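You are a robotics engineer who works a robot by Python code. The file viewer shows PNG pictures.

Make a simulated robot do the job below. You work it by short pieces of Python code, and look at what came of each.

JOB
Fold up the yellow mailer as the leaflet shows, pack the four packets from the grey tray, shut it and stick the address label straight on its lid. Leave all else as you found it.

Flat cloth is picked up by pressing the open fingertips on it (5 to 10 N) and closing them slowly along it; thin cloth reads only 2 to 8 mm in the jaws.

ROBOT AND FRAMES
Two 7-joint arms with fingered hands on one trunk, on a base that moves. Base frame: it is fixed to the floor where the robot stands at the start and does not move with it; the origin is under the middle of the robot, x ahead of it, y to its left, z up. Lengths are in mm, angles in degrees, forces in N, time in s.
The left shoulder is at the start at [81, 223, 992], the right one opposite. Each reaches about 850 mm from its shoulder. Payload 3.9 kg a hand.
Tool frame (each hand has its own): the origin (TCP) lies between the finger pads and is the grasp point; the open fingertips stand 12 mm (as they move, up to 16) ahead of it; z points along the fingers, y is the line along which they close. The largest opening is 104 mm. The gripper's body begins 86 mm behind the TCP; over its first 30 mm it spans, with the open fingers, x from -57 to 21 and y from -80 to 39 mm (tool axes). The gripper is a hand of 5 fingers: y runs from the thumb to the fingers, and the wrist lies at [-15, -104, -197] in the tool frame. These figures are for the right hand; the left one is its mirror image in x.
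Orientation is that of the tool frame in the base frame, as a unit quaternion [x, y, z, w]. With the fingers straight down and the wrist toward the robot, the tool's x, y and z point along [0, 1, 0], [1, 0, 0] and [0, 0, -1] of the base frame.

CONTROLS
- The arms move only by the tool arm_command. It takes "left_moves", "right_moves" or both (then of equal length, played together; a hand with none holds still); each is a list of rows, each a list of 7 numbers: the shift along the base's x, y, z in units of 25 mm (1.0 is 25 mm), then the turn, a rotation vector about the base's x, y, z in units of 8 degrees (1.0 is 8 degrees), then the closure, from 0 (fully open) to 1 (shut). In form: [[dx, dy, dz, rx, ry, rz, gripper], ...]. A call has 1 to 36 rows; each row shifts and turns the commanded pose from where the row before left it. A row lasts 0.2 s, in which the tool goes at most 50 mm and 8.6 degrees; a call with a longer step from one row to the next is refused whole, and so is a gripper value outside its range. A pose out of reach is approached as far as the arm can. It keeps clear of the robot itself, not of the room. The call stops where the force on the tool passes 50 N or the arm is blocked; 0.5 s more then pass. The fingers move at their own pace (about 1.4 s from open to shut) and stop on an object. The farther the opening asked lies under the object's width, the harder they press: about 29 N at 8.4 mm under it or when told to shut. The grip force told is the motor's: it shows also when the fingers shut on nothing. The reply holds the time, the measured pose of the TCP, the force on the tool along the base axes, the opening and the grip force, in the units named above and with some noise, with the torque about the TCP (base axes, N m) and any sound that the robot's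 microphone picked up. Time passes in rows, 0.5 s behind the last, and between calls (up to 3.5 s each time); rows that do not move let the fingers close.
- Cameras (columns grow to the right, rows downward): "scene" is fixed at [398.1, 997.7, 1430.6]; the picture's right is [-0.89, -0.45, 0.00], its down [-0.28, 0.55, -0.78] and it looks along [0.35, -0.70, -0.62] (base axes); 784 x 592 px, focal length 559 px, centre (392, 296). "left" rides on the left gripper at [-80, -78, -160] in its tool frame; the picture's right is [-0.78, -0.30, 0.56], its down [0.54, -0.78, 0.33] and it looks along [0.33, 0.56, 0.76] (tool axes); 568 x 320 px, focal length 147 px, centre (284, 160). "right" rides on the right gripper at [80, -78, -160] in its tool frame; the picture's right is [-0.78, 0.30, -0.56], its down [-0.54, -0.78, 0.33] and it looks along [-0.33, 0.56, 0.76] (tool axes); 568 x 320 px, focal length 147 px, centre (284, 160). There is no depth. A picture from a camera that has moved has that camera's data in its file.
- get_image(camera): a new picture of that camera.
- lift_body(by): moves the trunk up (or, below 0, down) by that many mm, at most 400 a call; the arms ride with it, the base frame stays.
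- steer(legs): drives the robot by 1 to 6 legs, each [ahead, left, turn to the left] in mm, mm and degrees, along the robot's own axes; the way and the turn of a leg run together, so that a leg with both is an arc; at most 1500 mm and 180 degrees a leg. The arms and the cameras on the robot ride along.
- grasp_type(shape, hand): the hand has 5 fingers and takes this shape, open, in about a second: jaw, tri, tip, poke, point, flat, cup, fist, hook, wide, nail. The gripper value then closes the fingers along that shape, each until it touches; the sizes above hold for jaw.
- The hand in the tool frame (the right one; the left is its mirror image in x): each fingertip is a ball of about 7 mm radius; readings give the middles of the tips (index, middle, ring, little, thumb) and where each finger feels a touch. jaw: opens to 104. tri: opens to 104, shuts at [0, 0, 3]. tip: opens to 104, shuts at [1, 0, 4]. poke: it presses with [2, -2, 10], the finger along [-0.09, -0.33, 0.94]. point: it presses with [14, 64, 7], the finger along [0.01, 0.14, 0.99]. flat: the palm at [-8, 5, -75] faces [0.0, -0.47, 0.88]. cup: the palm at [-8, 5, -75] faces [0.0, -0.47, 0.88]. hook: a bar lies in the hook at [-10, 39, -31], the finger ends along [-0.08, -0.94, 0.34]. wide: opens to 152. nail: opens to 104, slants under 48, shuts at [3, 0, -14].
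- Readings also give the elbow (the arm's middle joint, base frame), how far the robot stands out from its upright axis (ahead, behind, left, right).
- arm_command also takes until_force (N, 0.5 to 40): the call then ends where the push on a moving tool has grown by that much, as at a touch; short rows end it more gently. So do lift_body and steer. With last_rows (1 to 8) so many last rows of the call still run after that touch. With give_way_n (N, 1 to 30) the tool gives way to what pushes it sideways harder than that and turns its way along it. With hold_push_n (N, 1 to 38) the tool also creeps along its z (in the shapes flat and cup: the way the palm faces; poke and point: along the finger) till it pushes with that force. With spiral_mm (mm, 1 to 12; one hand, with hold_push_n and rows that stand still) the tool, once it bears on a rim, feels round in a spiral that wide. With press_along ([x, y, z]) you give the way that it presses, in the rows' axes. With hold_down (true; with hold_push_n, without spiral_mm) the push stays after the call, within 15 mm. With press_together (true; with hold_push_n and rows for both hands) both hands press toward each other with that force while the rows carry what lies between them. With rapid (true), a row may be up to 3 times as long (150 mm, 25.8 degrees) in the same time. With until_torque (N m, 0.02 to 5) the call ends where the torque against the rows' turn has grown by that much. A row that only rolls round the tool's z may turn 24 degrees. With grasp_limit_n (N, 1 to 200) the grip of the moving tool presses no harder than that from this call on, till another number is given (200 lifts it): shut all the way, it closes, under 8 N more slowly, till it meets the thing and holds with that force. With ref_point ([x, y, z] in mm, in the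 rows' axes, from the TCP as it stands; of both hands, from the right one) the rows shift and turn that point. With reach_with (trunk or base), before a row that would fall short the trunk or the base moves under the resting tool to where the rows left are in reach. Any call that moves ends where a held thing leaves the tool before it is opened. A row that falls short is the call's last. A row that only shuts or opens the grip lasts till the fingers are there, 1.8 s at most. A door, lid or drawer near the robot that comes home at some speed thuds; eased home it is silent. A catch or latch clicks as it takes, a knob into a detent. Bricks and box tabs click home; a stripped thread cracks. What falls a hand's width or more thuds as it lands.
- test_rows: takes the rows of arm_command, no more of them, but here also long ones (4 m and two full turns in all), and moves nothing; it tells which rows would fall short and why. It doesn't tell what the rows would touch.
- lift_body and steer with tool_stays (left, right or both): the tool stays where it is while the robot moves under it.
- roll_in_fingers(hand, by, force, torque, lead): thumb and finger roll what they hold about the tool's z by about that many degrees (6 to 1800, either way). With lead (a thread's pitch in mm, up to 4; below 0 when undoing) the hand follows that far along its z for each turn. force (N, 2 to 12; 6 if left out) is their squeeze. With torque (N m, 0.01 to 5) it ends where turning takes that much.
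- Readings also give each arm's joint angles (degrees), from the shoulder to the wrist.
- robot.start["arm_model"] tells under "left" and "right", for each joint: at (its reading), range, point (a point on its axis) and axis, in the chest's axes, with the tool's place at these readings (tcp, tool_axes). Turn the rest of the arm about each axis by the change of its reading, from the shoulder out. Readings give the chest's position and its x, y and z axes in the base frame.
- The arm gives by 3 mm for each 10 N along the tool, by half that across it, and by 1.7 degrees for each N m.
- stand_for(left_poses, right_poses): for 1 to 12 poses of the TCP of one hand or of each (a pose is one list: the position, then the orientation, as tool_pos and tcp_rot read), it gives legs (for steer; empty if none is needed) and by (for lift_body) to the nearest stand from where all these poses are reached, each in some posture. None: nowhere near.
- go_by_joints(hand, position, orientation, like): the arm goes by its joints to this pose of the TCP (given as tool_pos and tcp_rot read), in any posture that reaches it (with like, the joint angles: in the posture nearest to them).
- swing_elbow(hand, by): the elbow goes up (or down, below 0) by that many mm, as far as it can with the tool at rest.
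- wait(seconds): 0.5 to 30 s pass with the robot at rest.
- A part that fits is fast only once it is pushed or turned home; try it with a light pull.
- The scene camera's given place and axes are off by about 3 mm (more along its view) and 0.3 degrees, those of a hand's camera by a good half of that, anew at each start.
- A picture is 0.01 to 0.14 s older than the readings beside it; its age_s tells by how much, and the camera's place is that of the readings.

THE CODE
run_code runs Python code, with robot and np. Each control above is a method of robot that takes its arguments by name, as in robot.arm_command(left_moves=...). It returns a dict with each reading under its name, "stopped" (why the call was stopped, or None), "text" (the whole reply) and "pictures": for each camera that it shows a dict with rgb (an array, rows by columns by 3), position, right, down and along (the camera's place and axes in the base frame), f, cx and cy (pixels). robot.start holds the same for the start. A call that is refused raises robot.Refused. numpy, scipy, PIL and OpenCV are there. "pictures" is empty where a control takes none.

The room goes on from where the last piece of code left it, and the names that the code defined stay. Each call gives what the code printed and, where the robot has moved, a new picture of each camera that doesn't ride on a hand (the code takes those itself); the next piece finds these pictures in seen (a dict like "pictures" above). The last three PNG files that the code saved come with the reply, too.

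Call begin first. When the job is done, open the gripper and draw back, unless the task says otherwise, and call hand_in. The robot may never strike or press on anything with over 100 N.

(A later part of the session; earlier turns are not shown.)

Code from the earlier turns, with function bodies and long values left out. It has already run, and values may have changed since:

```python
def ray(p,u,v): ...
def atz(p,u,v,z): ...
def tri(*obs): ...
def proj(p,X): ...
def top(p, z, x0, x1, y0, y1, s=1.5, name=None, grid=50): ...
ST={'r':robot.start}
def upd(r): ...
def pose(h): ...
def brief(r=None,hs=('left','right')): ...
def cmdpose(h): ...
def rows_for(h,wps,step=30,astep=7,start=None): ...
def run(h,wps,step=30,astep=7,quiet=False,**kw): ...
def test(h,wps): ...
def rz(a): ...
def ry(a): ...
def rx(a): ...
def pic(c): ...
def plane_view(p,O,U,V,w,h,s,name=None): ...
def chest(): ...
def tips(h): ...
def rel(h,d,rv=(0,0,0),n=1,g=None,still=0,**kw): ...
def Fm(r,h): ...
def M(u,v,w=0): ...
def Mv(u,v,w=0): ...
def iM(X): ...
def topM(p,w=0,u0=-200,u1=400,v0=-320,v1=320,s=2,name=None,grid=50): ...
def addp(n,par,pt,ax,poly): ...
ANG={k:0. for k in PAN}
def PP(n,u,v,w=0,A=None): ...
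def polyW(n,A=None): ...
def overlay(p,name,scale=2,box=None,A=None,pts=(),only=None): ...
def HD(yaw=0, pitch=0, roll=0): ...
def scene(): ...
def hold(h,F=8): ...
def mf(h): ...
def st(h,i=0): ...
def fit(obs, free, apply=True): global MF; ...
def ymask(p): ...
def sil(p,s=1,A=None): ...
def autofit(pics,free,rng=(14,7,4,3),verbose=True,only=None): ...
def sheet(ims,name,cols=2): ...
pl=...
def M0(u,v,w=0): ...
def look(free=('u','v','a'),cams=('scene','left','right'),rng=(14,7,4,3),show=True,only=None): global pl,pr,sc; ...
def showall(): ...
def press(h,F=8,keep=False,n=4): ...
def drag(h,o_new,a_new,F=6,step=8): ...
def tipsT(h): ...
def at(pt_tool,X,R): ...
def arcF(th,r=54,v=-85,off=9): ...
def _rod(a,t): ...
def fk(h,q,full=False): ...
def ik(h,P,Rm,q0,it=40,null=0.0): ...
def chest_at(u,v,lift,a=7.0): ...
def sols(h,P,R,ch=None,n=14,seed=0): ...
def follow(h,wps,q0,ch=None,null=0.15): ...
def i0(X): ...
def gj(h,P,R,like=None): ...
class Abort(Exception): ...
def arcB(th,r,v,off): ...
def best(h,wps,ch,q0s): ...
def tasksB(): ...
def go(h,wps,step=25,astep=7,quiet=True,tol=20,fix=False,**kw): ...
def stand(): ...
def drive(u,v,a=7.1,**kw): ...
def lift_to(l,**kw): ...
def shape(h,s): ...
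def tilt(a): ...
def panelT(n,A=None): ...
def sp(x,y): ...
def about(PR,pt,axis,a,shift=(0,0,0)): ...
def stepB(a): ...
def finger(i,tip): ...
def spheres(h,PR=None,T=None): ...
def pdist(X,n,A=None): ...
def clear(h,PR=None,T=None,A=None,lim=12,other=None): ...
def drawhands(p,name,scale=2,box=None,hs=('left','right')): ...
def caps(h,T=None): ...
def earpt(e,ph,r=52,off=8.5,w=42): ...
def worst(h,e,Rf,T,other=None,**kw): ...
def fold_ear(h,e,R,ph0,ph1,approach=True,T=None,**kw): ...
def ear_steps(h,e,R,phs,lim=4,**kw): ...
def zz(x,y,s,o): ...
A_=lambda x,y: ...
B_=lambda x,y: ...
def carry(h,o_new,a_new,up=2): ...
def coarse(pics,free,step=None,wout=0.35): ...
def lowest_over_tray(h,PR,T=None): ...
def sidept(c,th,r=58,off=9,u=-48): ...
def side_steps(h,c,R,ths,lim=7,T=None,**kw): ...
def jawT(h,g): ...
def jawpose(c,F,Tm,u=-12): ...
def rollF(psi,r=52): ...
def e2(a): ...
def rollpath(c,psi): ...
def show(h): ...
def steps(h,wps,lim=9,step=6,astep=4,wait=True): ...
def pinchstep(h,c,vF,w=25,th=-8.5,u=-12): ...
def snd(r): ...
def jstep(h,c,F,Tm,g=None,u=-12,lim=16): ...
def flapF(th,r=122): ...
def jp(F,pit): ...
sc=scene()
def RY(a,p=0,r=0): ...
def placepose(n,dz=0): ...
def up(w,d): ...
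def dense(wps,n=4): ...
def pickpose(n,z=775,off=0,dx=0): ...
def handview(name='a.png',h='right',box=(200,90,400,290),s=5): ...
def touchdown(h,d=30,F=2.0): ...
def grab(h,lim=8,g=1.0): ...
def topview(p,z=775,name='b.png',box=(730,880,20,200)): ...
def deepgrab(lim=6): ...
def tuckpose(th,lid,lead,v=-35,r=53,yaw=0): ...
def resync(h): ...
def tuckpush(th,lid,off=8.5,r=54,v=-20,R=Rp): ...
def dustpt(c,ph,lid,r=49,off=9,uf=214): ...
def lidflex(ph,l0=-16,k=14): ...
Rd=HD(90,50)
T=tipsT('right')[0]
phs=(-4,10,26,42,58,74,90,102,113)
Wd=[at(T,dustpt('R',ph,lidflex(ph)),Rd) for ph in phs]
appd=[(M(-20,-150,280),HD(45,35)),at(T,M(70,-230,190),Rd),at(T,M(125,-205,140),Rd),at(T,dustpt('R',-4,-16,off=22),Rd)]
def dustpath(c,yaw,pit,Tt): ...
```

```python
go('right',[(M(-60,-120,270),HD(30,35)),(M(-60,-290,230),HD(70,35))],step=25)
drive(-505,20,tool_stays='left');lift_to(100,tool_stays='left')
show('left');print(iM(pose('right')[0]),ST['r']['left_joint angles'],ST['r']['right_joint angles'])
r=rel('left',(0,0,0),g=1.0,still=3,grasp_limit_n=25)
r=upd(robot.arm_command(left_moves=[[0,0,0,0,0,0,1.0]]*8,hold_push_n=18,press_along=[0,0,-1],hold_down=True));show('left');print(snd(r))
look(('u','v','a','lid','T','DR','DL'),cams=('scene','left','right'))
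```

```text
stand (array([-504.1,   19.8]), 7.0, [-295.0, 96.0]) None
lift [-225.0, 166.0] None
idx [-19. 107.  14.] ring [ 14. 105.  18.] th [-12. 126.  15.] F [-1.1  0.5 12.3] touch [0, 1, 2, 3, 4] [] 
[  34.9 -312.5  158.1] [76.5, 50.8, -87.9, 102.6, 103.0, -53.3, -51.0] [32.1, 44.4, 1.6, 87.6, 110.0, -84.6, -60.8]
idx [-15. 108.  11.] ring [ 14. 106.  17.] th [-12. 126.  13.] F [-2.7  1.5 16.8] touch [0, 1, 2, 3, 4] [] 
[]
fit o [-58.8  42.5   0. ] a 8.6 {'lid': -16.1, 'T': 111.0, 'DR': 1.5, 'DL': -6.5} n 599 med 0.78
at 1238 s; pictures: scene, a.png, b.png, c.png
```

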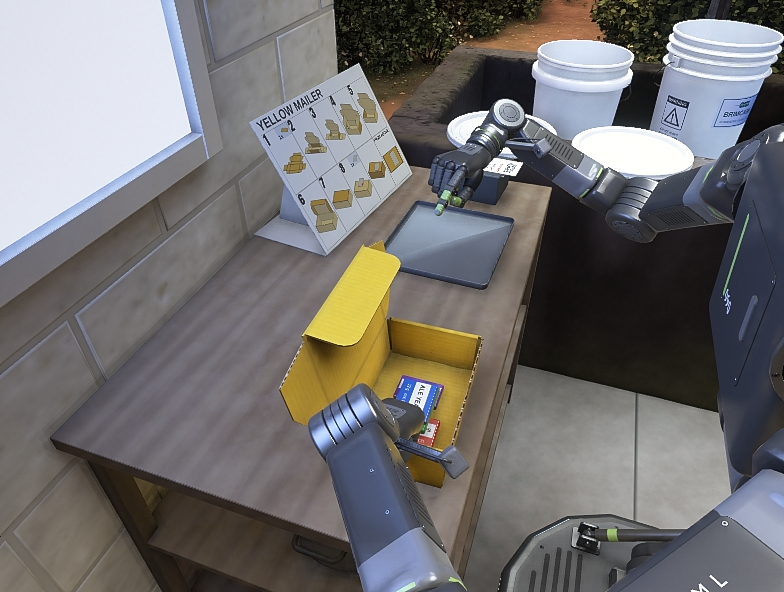

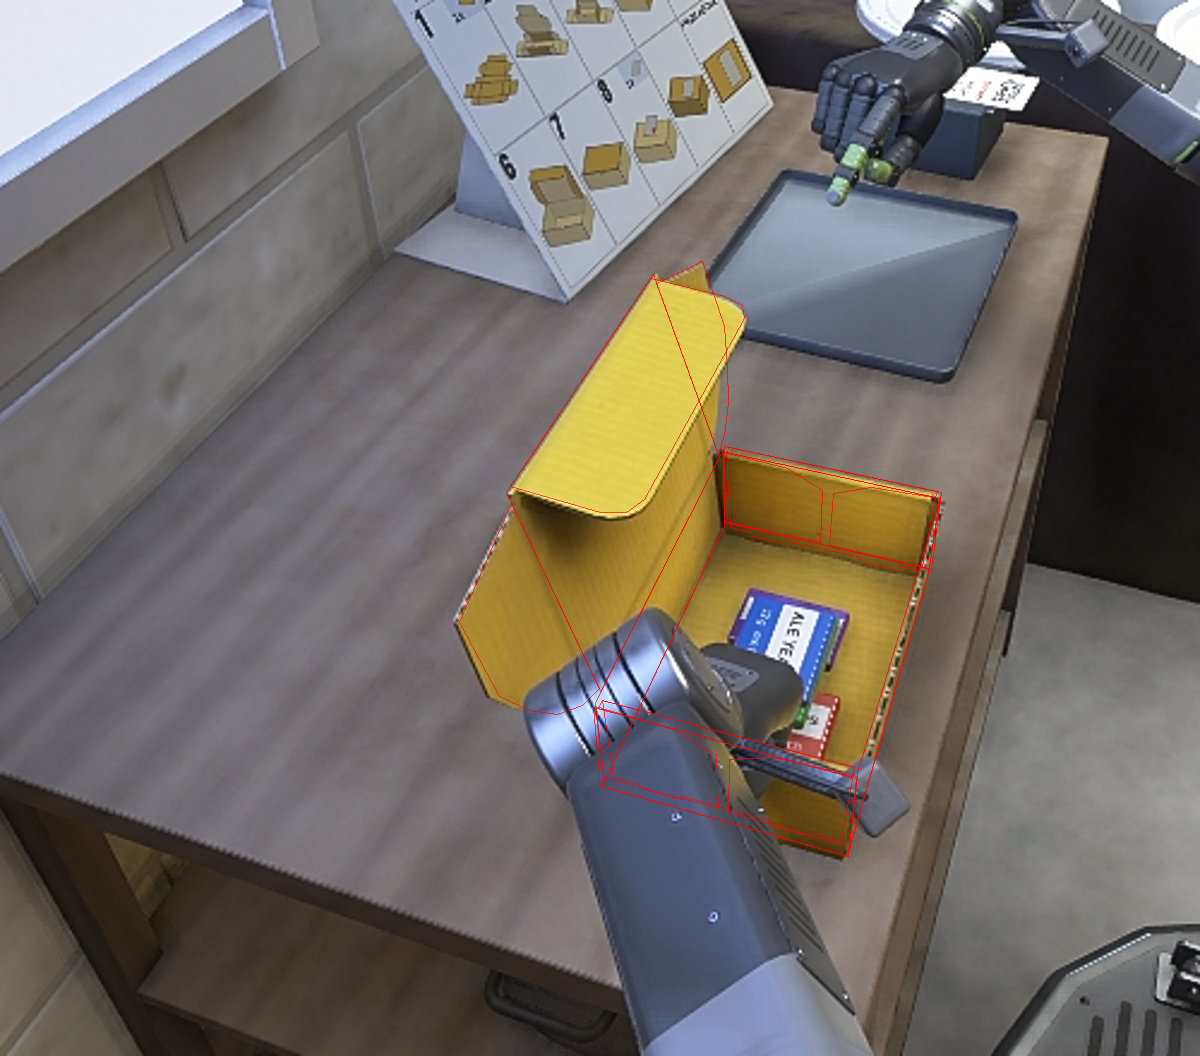

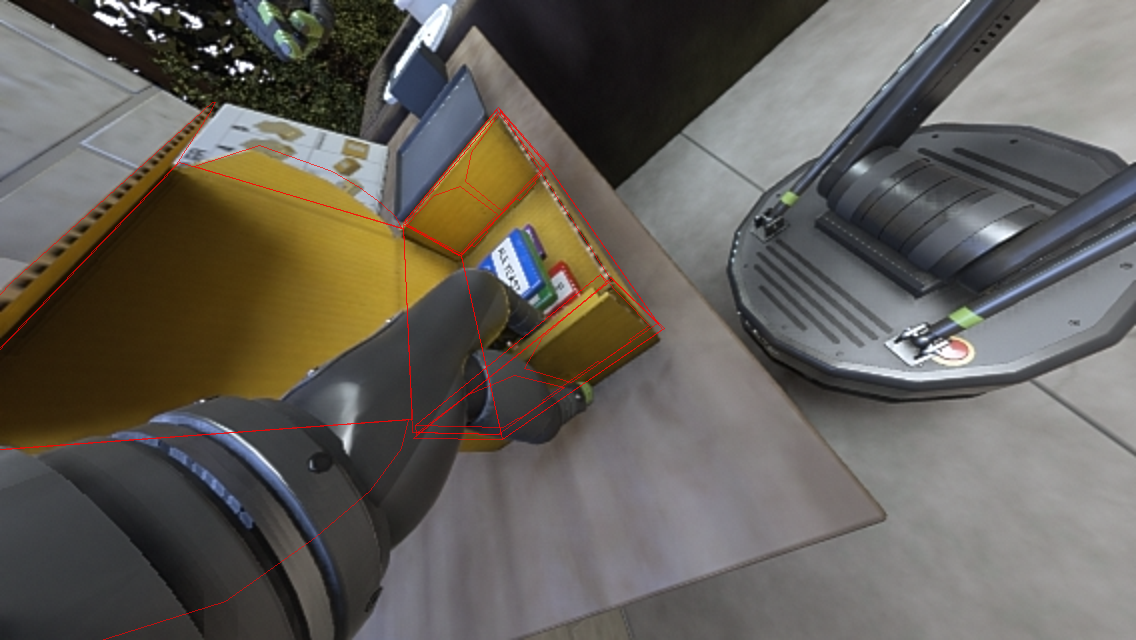

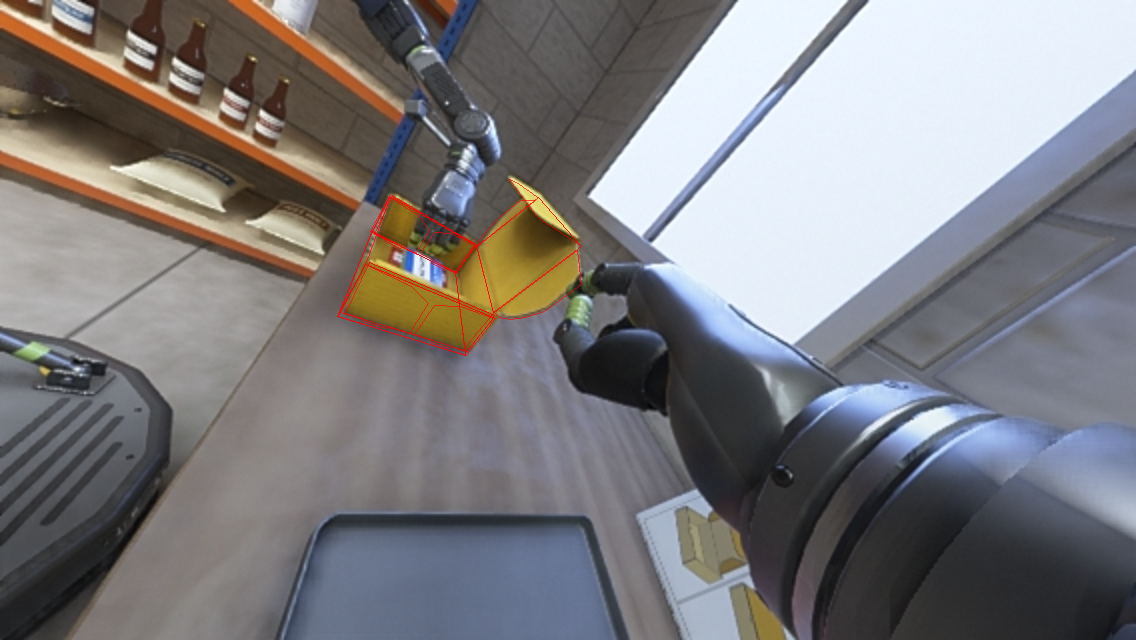

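```python
ANG['DR']=-3
Rd=HD(85,40);a,Wd=dustpath('R',85,40,T)
a[2]=at(T,dustpt('R',-4,-16,off=26),Rd)
print(test('right',a+Wd)[:100]);print([clear('right',w,lim=20) for w in a])
go('right',a[1:],step=15,fix=True);show('right')
steps('right',Wd[:5],lim=6,step=5)
ANG['DR']=58;ANG['lid']=-8
look(('lid','DR'),cams=('scene','left','right'),rng=(20,14,7,4))
```

```text
every row is in reach
right fingertips at the last pose, as now bent (base frame): [[692.0, 397.0, 9
[{}, {}, {'DR:f0': 12, 'DR:t0': 13}]
idx [ 122. -152.  128.] ring [ 152. -253.  130.] th [ 114. -194.  129.] F [ 0.1 -0.5  0.2] touch [] [] 
idx [ 107. -153.  134.] ring [ 137. -253.  136.] th [ 100. -194.  135.] F [ 0.3 -0.1 -0.3] touch [] [] 
idx [  90. -157.  138.] ring [ 119. -256.  140.] th [  81. -198.  139.] F [ 0.9  0.2 -0.1] touch [0] [] 
idx [  67. -153.  141.] ring [  97. -254.  141.] th [  60. -195.  141.] F [ 1.4 -0.8 -0.3] touch [0] [] 
idx [  58. -152.  140.] ring [  89. -250.  145.] th [  51. -191.  144.] F [ 1.9 -2.1  0.3] touch [0] [] 
idx [  49. -141.  144.] ring [  80. -240.  145.] th [  42. -181.  145.] F [ 1.8 -2.7  0.6] touch [0] [] 
fit o [-58.8  42.5   0. ] a 8.6 {'lid': 3.1, 'DR': 39.7} n 497 med 1.66
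at 1251 s; pictures: scene, a.png, b.png, c.png
```

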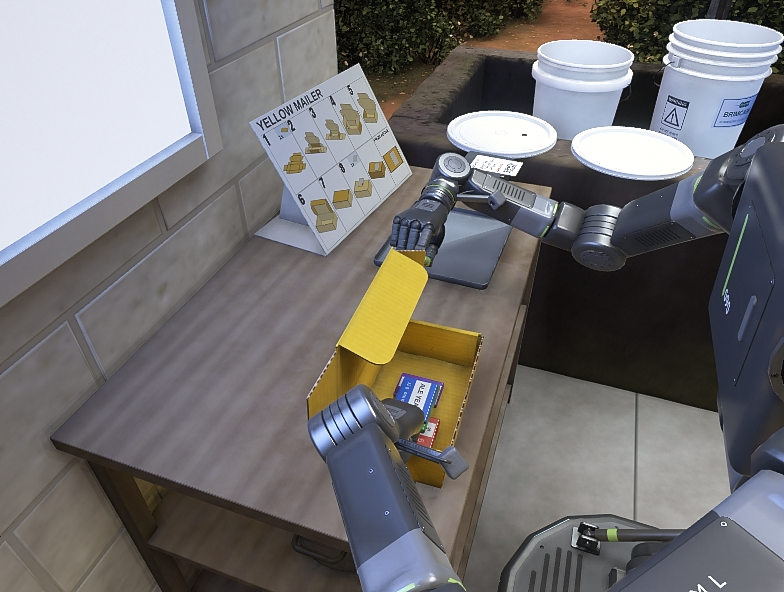

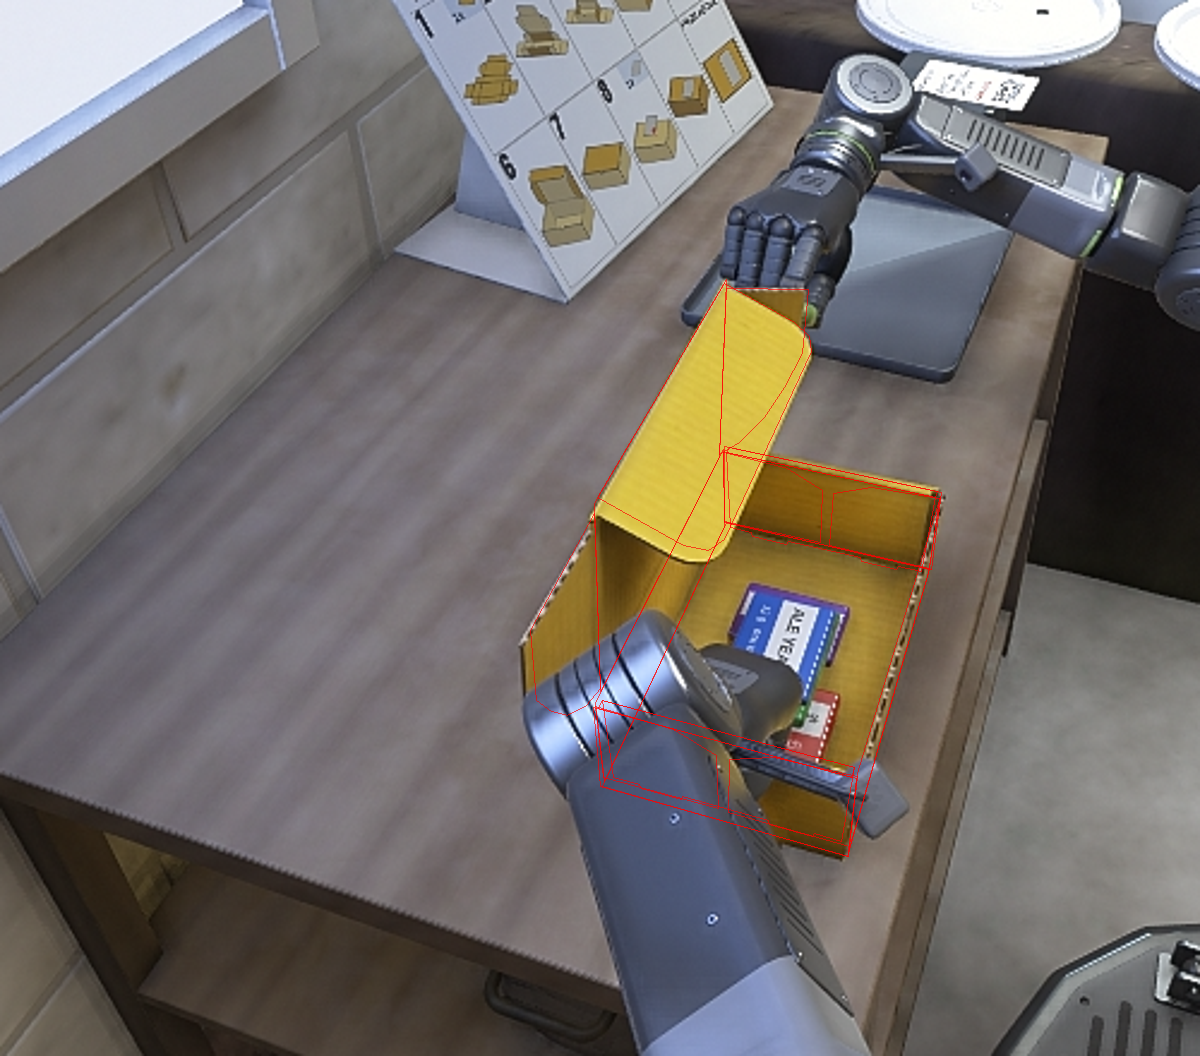

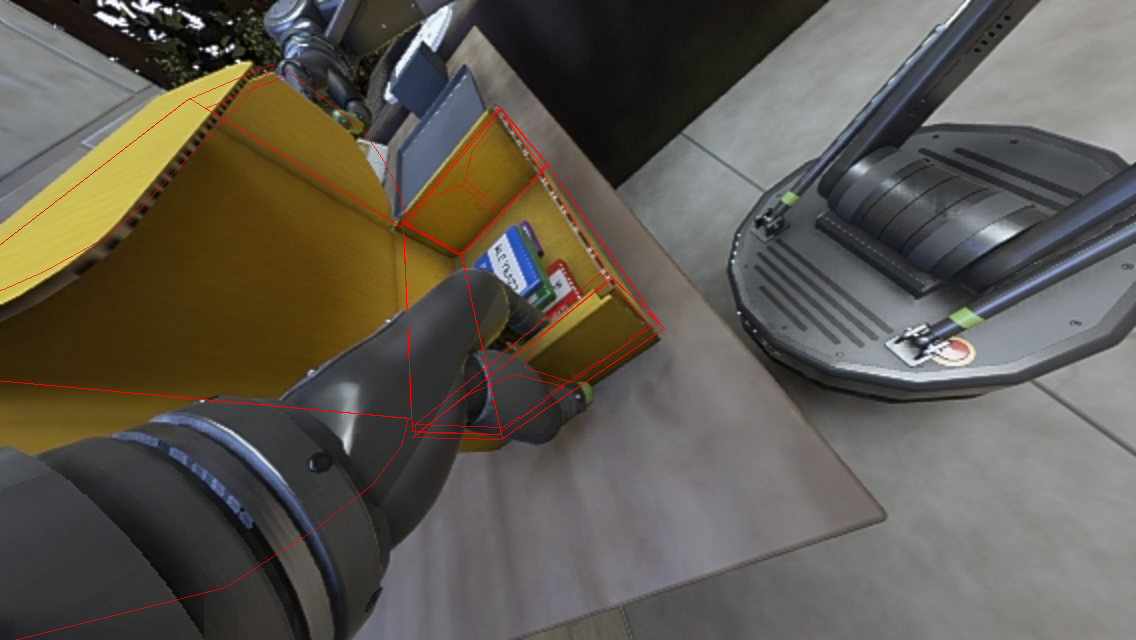

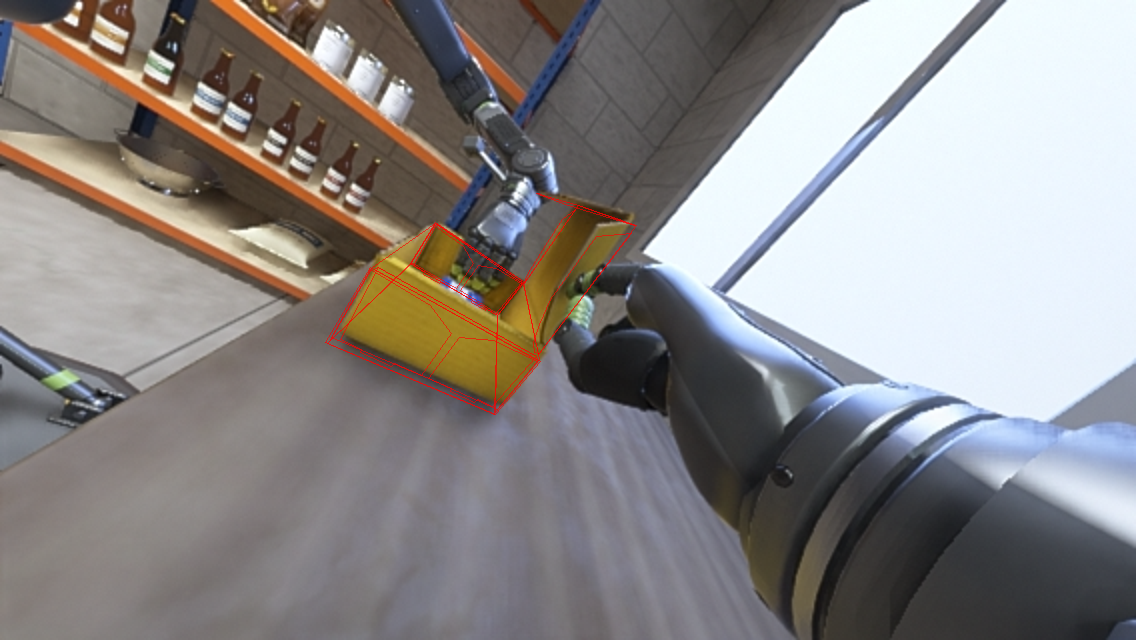

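```python
D2=((60,0,210),(75,-4,206),(90,-9,203))
steps('right',[at(T,dustpt('R',ph,l,r=47,uf=uf),Rd) for ph,l,uf in D2],lim=7,step=4)
ANG['DR']=85;ANG['lid']=-8
look(('lid','DR'),cams=('scene','left','right'),rng=(20,14,7,4))
```

```text
idx [  40. -139.  139.] ring [  70. -238.  139.] th [  33. -179.  138.] F [ 2.2 -1.4  0.4] touch [0] [] 
idx [  38. -127.  136.] ring [  67. -226.  137.] th [  29. -167.  137.] F [ 0.3 -2.5  0.5] touch [0] [] 
idx [  40. -115.  137.] ring [  71. -215.  138.] th [  33. -156.  137.] F [-0.1 -2.2 -0. ] touch [0] [] 
fit o [-58.8  42.5   0. ] a 8.6 {'lid': 1.7, 'DR': 85.9} n 563 med 1.60
at 1256 s; pictures: scene, a.png, b.png, c.png
```

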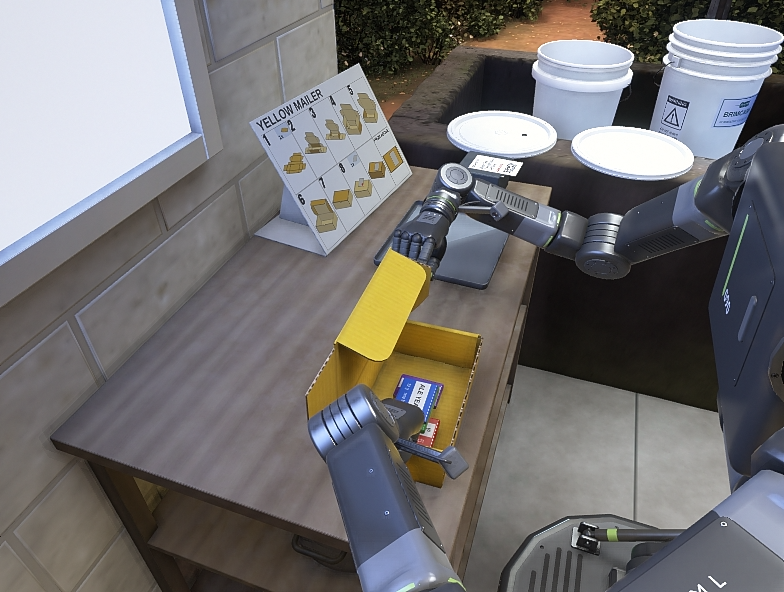

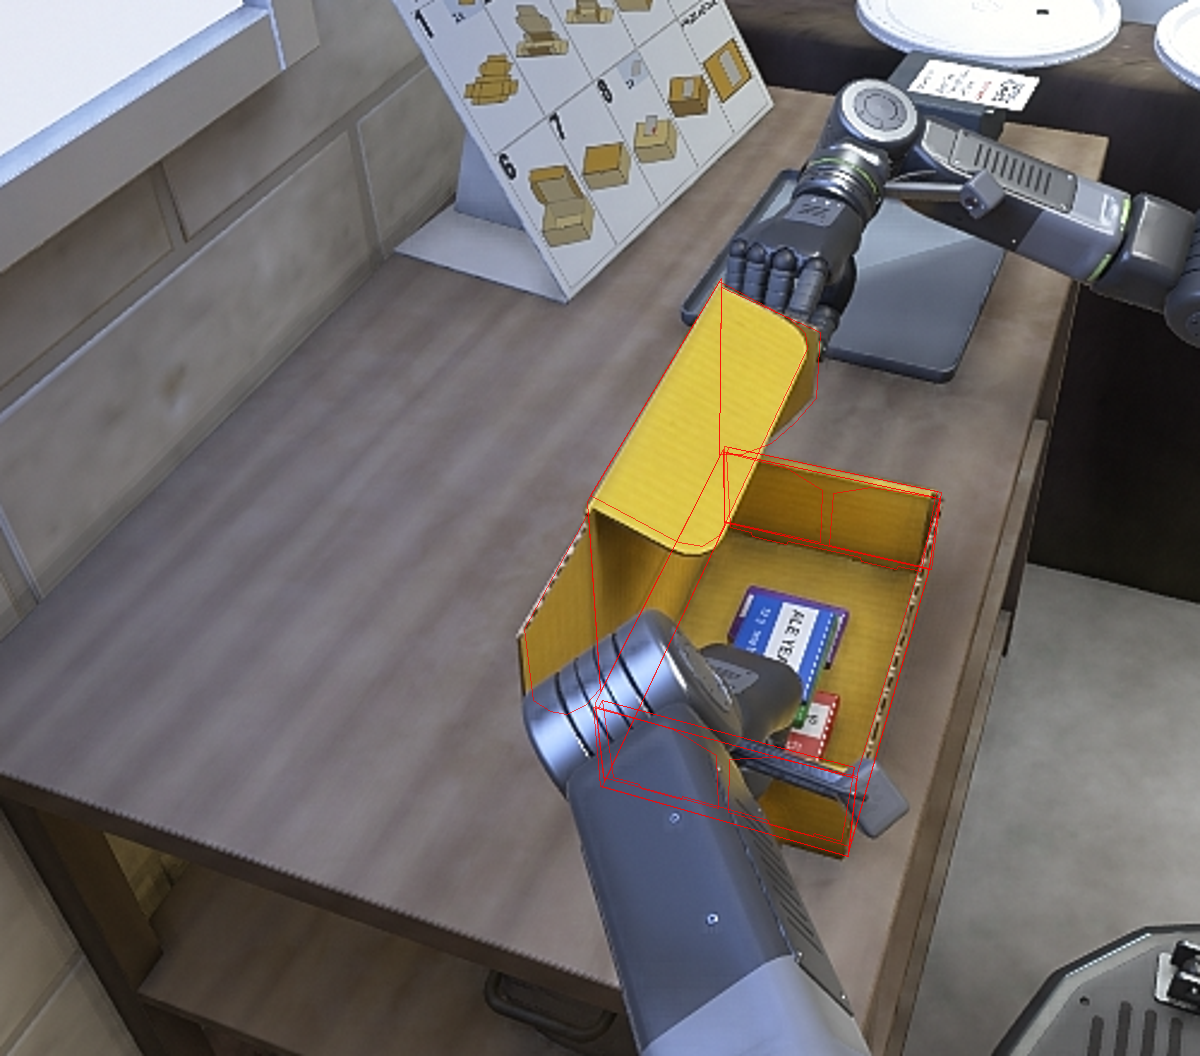

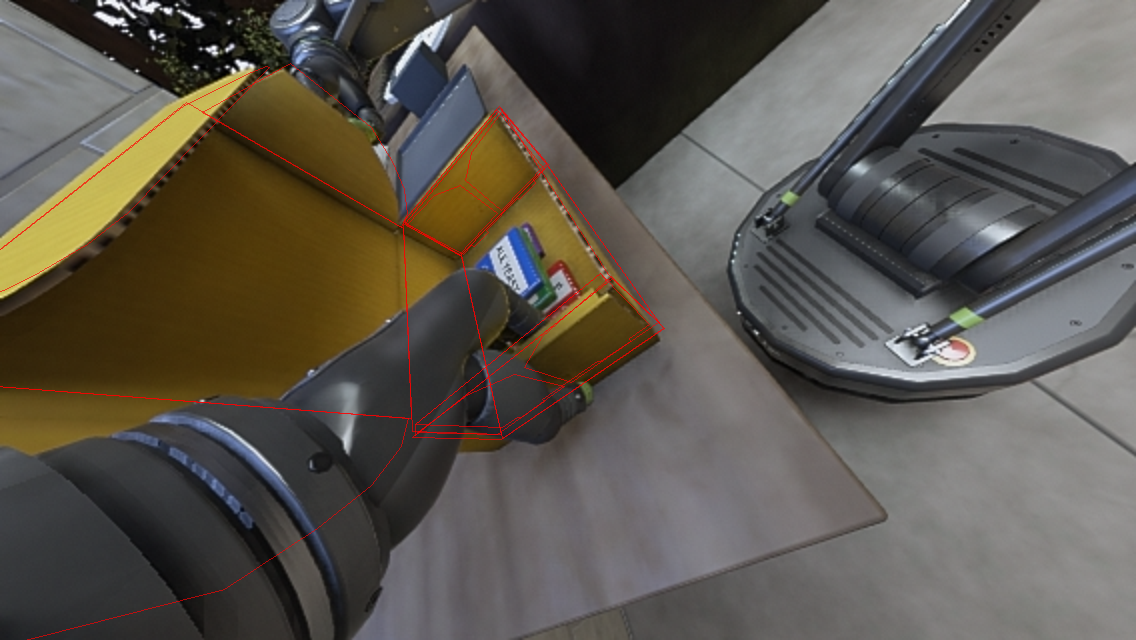

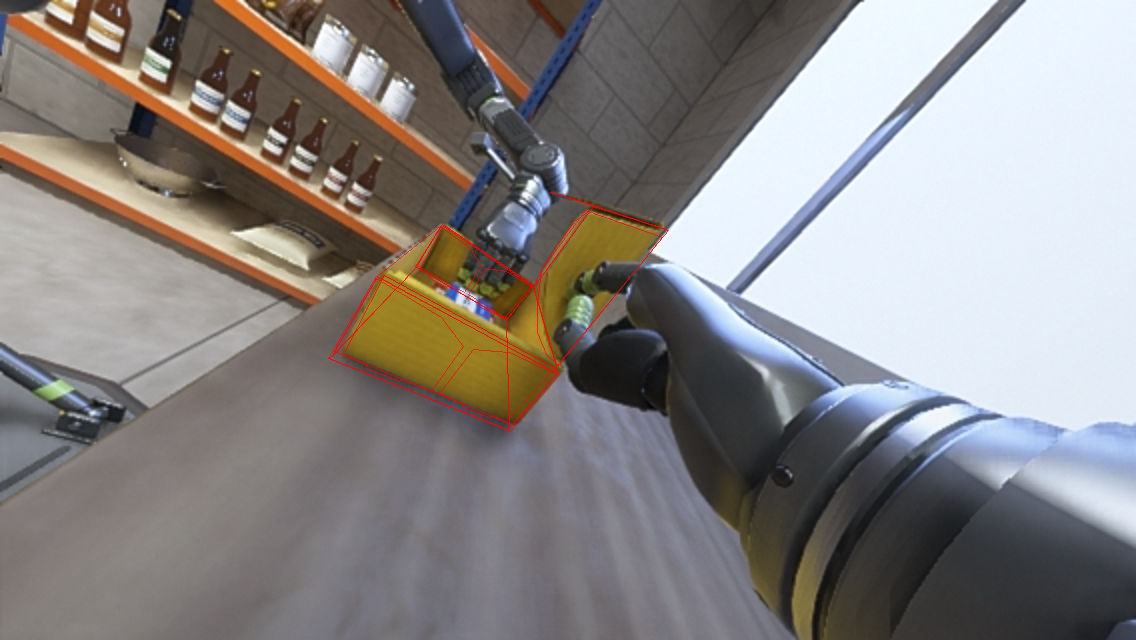

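```python
D3=((100,1,201),(110,0,200),(118,-1,199))
steps('right',[at(T,dustpt('R',ph,l,r=39,uf=uf),Rd) for ph,l,uf in D3],lim=7,step=4)
ANG['DR']=115
look(('lid','DR'),cams=('scene','left','right'),rng=(14,7,4),show=False);overlay(pl,'d.png')
go('right',[at(T,dustpt('R',90,-2,r=42,uf=200),Rd),at(T,M(30,-190,140),Rd),at(T,M(-10,-260,150),Rd)],step=8)
ANG['DR']=85;ANG['lid']=-6
look(('u','v','a','lid','DR','T'),cams=('scene','left','right'),rng=(20,14,7,4))
```

```text
idx [  35. -110.  129.] ring [  66. -209.  129.] th [  28. -150.  128.] F [ 0.3 -2.1  1.1] touch [0] [] 
idx [  36. -100.  128.] ring [  66. -200.  129.] th [  29. -141.  128.] F [-0.3 -1.9  0.8] touch [0] [] 
idx [ 37. -98. 125.] ring [  67. -197.  127.] th [  30. -138.  126.] F [-0.4 -2.3  0.9] touch [0] [] 
fit o [-58.8  42.5   0. ] a 8.6 {'lid': 0.3, 'DR': 116.9} n 568 med 1.26
fit o [-59.   43.3   0. ] a 9.2 {'lid': -1.1, 'DR': 80.2, 'T': 105.6} n 739 med 1.18
at 1266 s; pictures: scene, a.png, b.png, c.png
```

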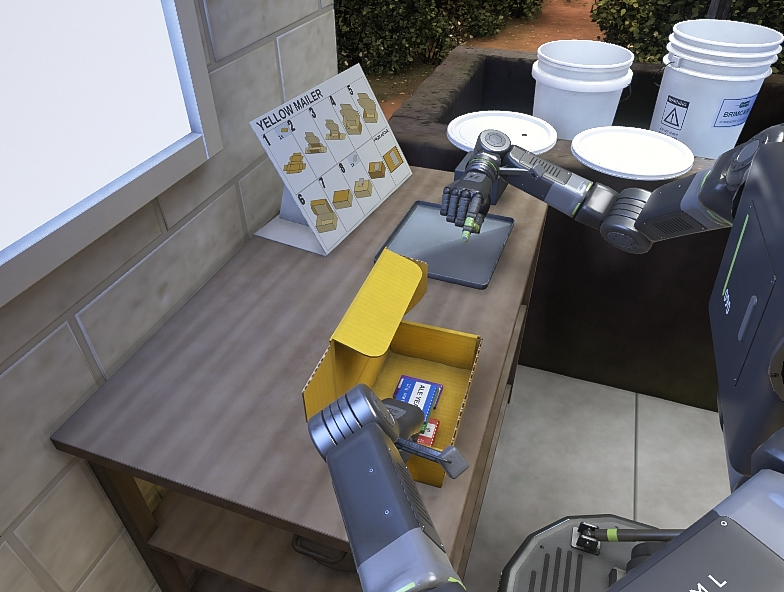

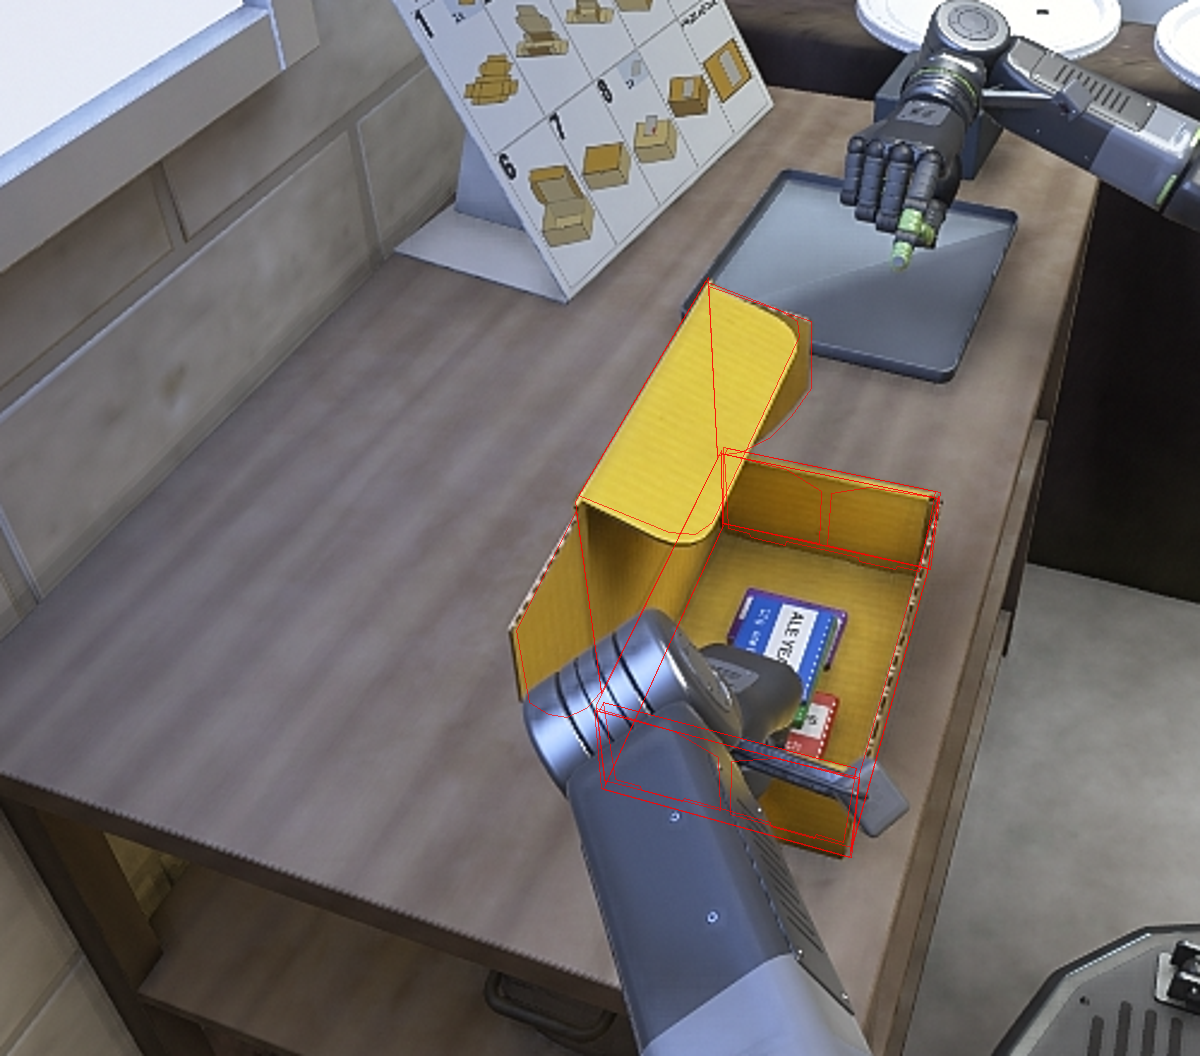

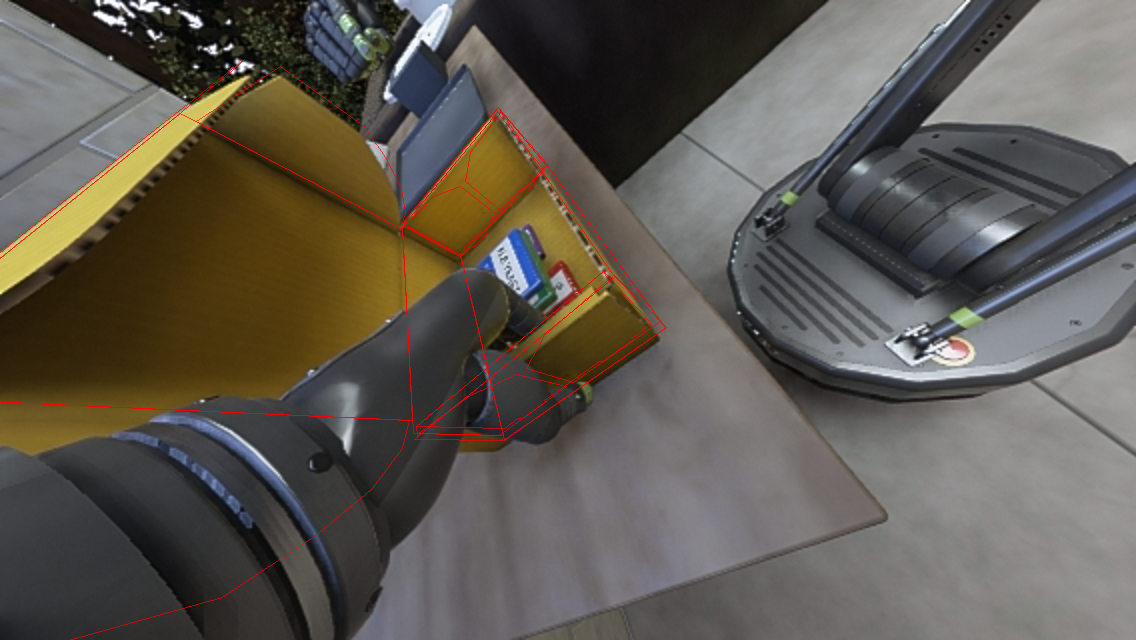

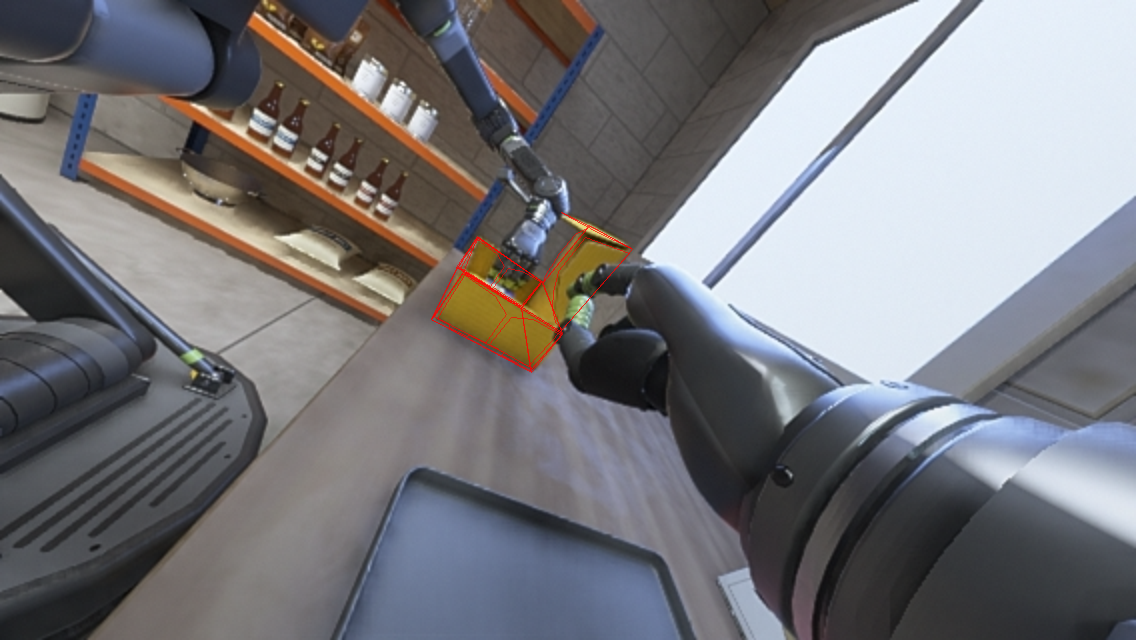

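```python
ANG['T']=108;ANG['DR']=82
r=rel('left',(0,0,0),g=0.72,still=4,grasp_limit_n=200);print(snd(r))
P,R=pose('left')
try: go('left',[(P+[0,0,30],R)],step=8,tol=25)
except Abort as e: print(e)
P,R=pose('left')
go('left',[(M(-14,116,110),R),(M(-30,260,170),HD(-80,30))],step=15)
shape('left','point');rel('left',(0,0,0),g=0,still=2);TL_=tipsT('left')[0]
shape('right','tip');rel('right',(0,0,0),g=0.72,still=3);print(tipsT('right').round())
look(('u','v','a','lid','DL'),cams=('scene','left','right'))
Rh=HD(55,0,-12);hp=(M(0,4,47),Rh)
for w in (hp,up(hp,60)): print(clear('right',w,lim=30))
print(test('right',[(M(-70,-120,170),Rh),up(hp,70),hp])[:200])
topM(sc,35,name='d.png') if False else None
```

```text
[]
[[ -0.  21.   4.]
 [ -9.  -4. -47.]
 [-25.  -7. -56.]
 [-36.  -7. -62.]
 [  0. -23.   3.]]
fit o [-60.7  43.6   0. ] a 9.1 {'lid': -3.9, 'DL': -7.0} n 810 med 0.66
{'lid:f3': 29, 'T:palm': 29}
{'T:palm': -15, 'T:f3': -8, 'T:f2': -3, 'T:f1': 7, 'T:t3': 20, 'T:f0': 22}
every row is in reach
right fingertips at the last pose, as now bent (base frame): [[627.0, 505.0, 804.0], [615.0, 483.0, 856.0], [626.0, 475.0, 868.0], [634.0, 469.0, 876.0], [608.0, 465.0, 805.0]]
at 1281 s; pictures: scene, a.png, b.png, c.png
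```

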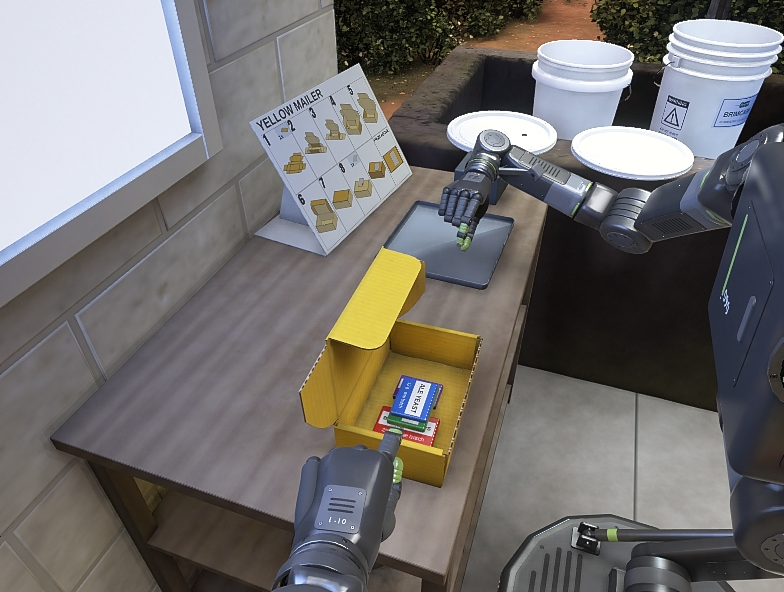

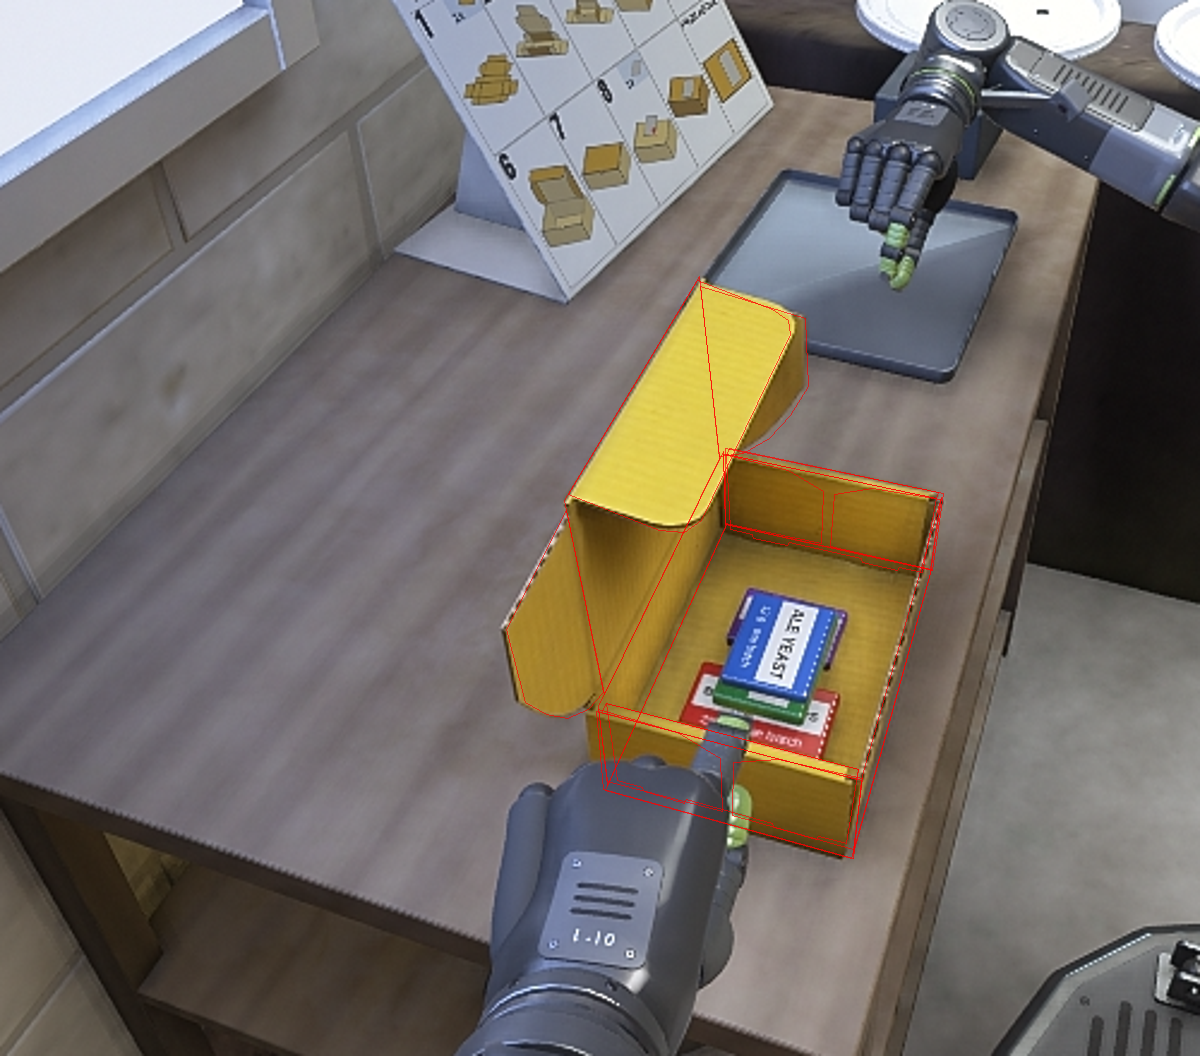

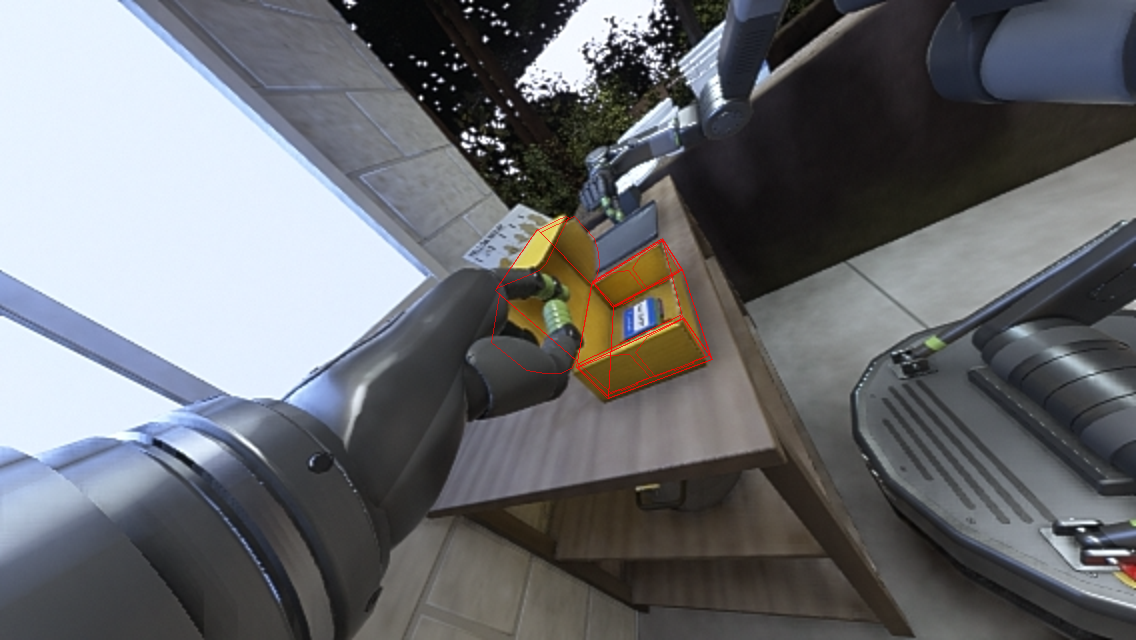

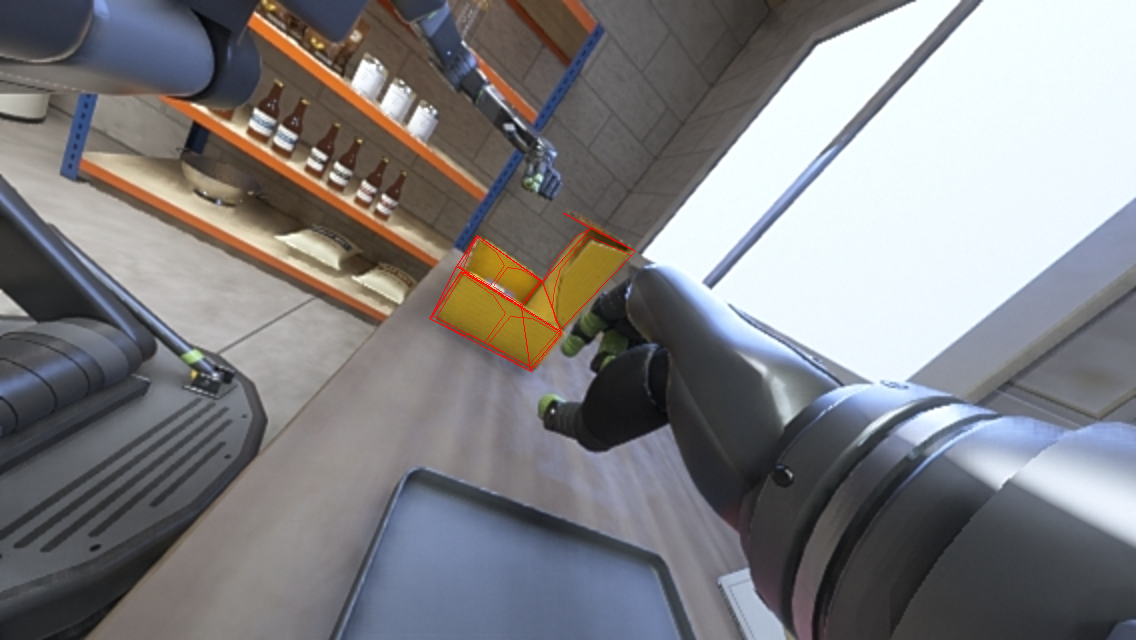

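```python
Rh=HD(65,0,-24);hp=(M(-2,4,50),Rh)
pth=[(M(-90,-150,150),Rh),(M(-55,-10,110),Rh),(M(-25,0,80),Rh),(M(-2,4,58),Rh)]
for w in dense([pose('right')]+pth,3): print(iM(w[0]).round(),clear('right',w,lim=18))
print(clear('right',(M(-2,4,45),Rh),A={'lid':14},lim=30))
print(test('right',pth)[:100])
go('right',pth,step=15,fix=True);show('right')
press('right',15,keep=True);show('right')
def dustpath2(c,Rd,Tt,l0):
    s=1 if c=='L' else -1
    a=[at(Tt,M(60,s*235,170),Rd),at(Tt,M(115,s*205,138),Rd),at(Tt,dustpt(c,-8,l0,off=26),Rd)]
    sp_=((-6,l0,214,50),(10,l0+7,214,50),(25,l0+13,214,50),(42,l0+16,212,50),(60,l0+16,210,49),(75,l0+15,206,48),(90,l0+13,203,46),(102,l0+12,201,45),(112,l0+11,200,44))
    return a,sp_,[at(Tt,dustpt(c,ph,l,r=r_,uf=uf),Rd) for ph,l,uf,r_ in sp_]
RdL=HD(-82,38);a,sp_,Wd=dustpath2('L',RdL,TL_,-4)
for x,w in zip(sp_,Wd): print(x,clear('left',w,A={'DL':x[0],'lid':x[1]},other=spheres('right')))
print(test('left',a+Wd)[:200])
```

```text
[ -29. -256.  123.] {}
[ -59. -203.  137.] {}
[ -90. -150.  150.] {}
[ -78. -103.  137.] {}
[-67. -57. 123.] {}
[-55. -10. 110.] {}
[-45.  -7. 100.] {}
[-35.  -3.  90.] {}
[-25.   0.  80.] {}
[-17.   1.  73.] {}
[-10.   3.  65.] {}
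[-2.  4. 58.] {}
{'T:palm': 3, 'T:wrist': 18, 'F:thenar': 23, 'F:thumb': 27, 'T:f3': 30}
right hand would fall short: row 1 (row 1: joint 4 at its end (1 is at the shoulder); short by 17.0 
Traceback (most recent call last):
  File "code156", line 6, in <module>
    go('right',pth,step=15,fix=True);show('right')
    ~~^^^^^^^^^^^^^^^^^^^^^^^^^^^^^^
  File "code42", line 4, in go
    if not t.startswith('every row'): raise Abort(t)
                                      ^^^^^^^^^^^^^^
Abort: right hand would fall short: row 1 (row 1: joint 4 at its end (1 is at the shoulder); short by 17.0 mm and 5.0 degrees; another posture of the arm reaches the last pose; with reach_with the robot looks for a place from which the rows are in reach)
right fingertips at the last pose, as now bent (base frame): [[623.0, 506.0, 815.0], [604.0, 485.0, 866.0], [614.0, 479.0, 881.0], [621.0, 476.0, 890.0], [610.0, 464.0, 817.0]]
at 1281 s; pictures: scene
```

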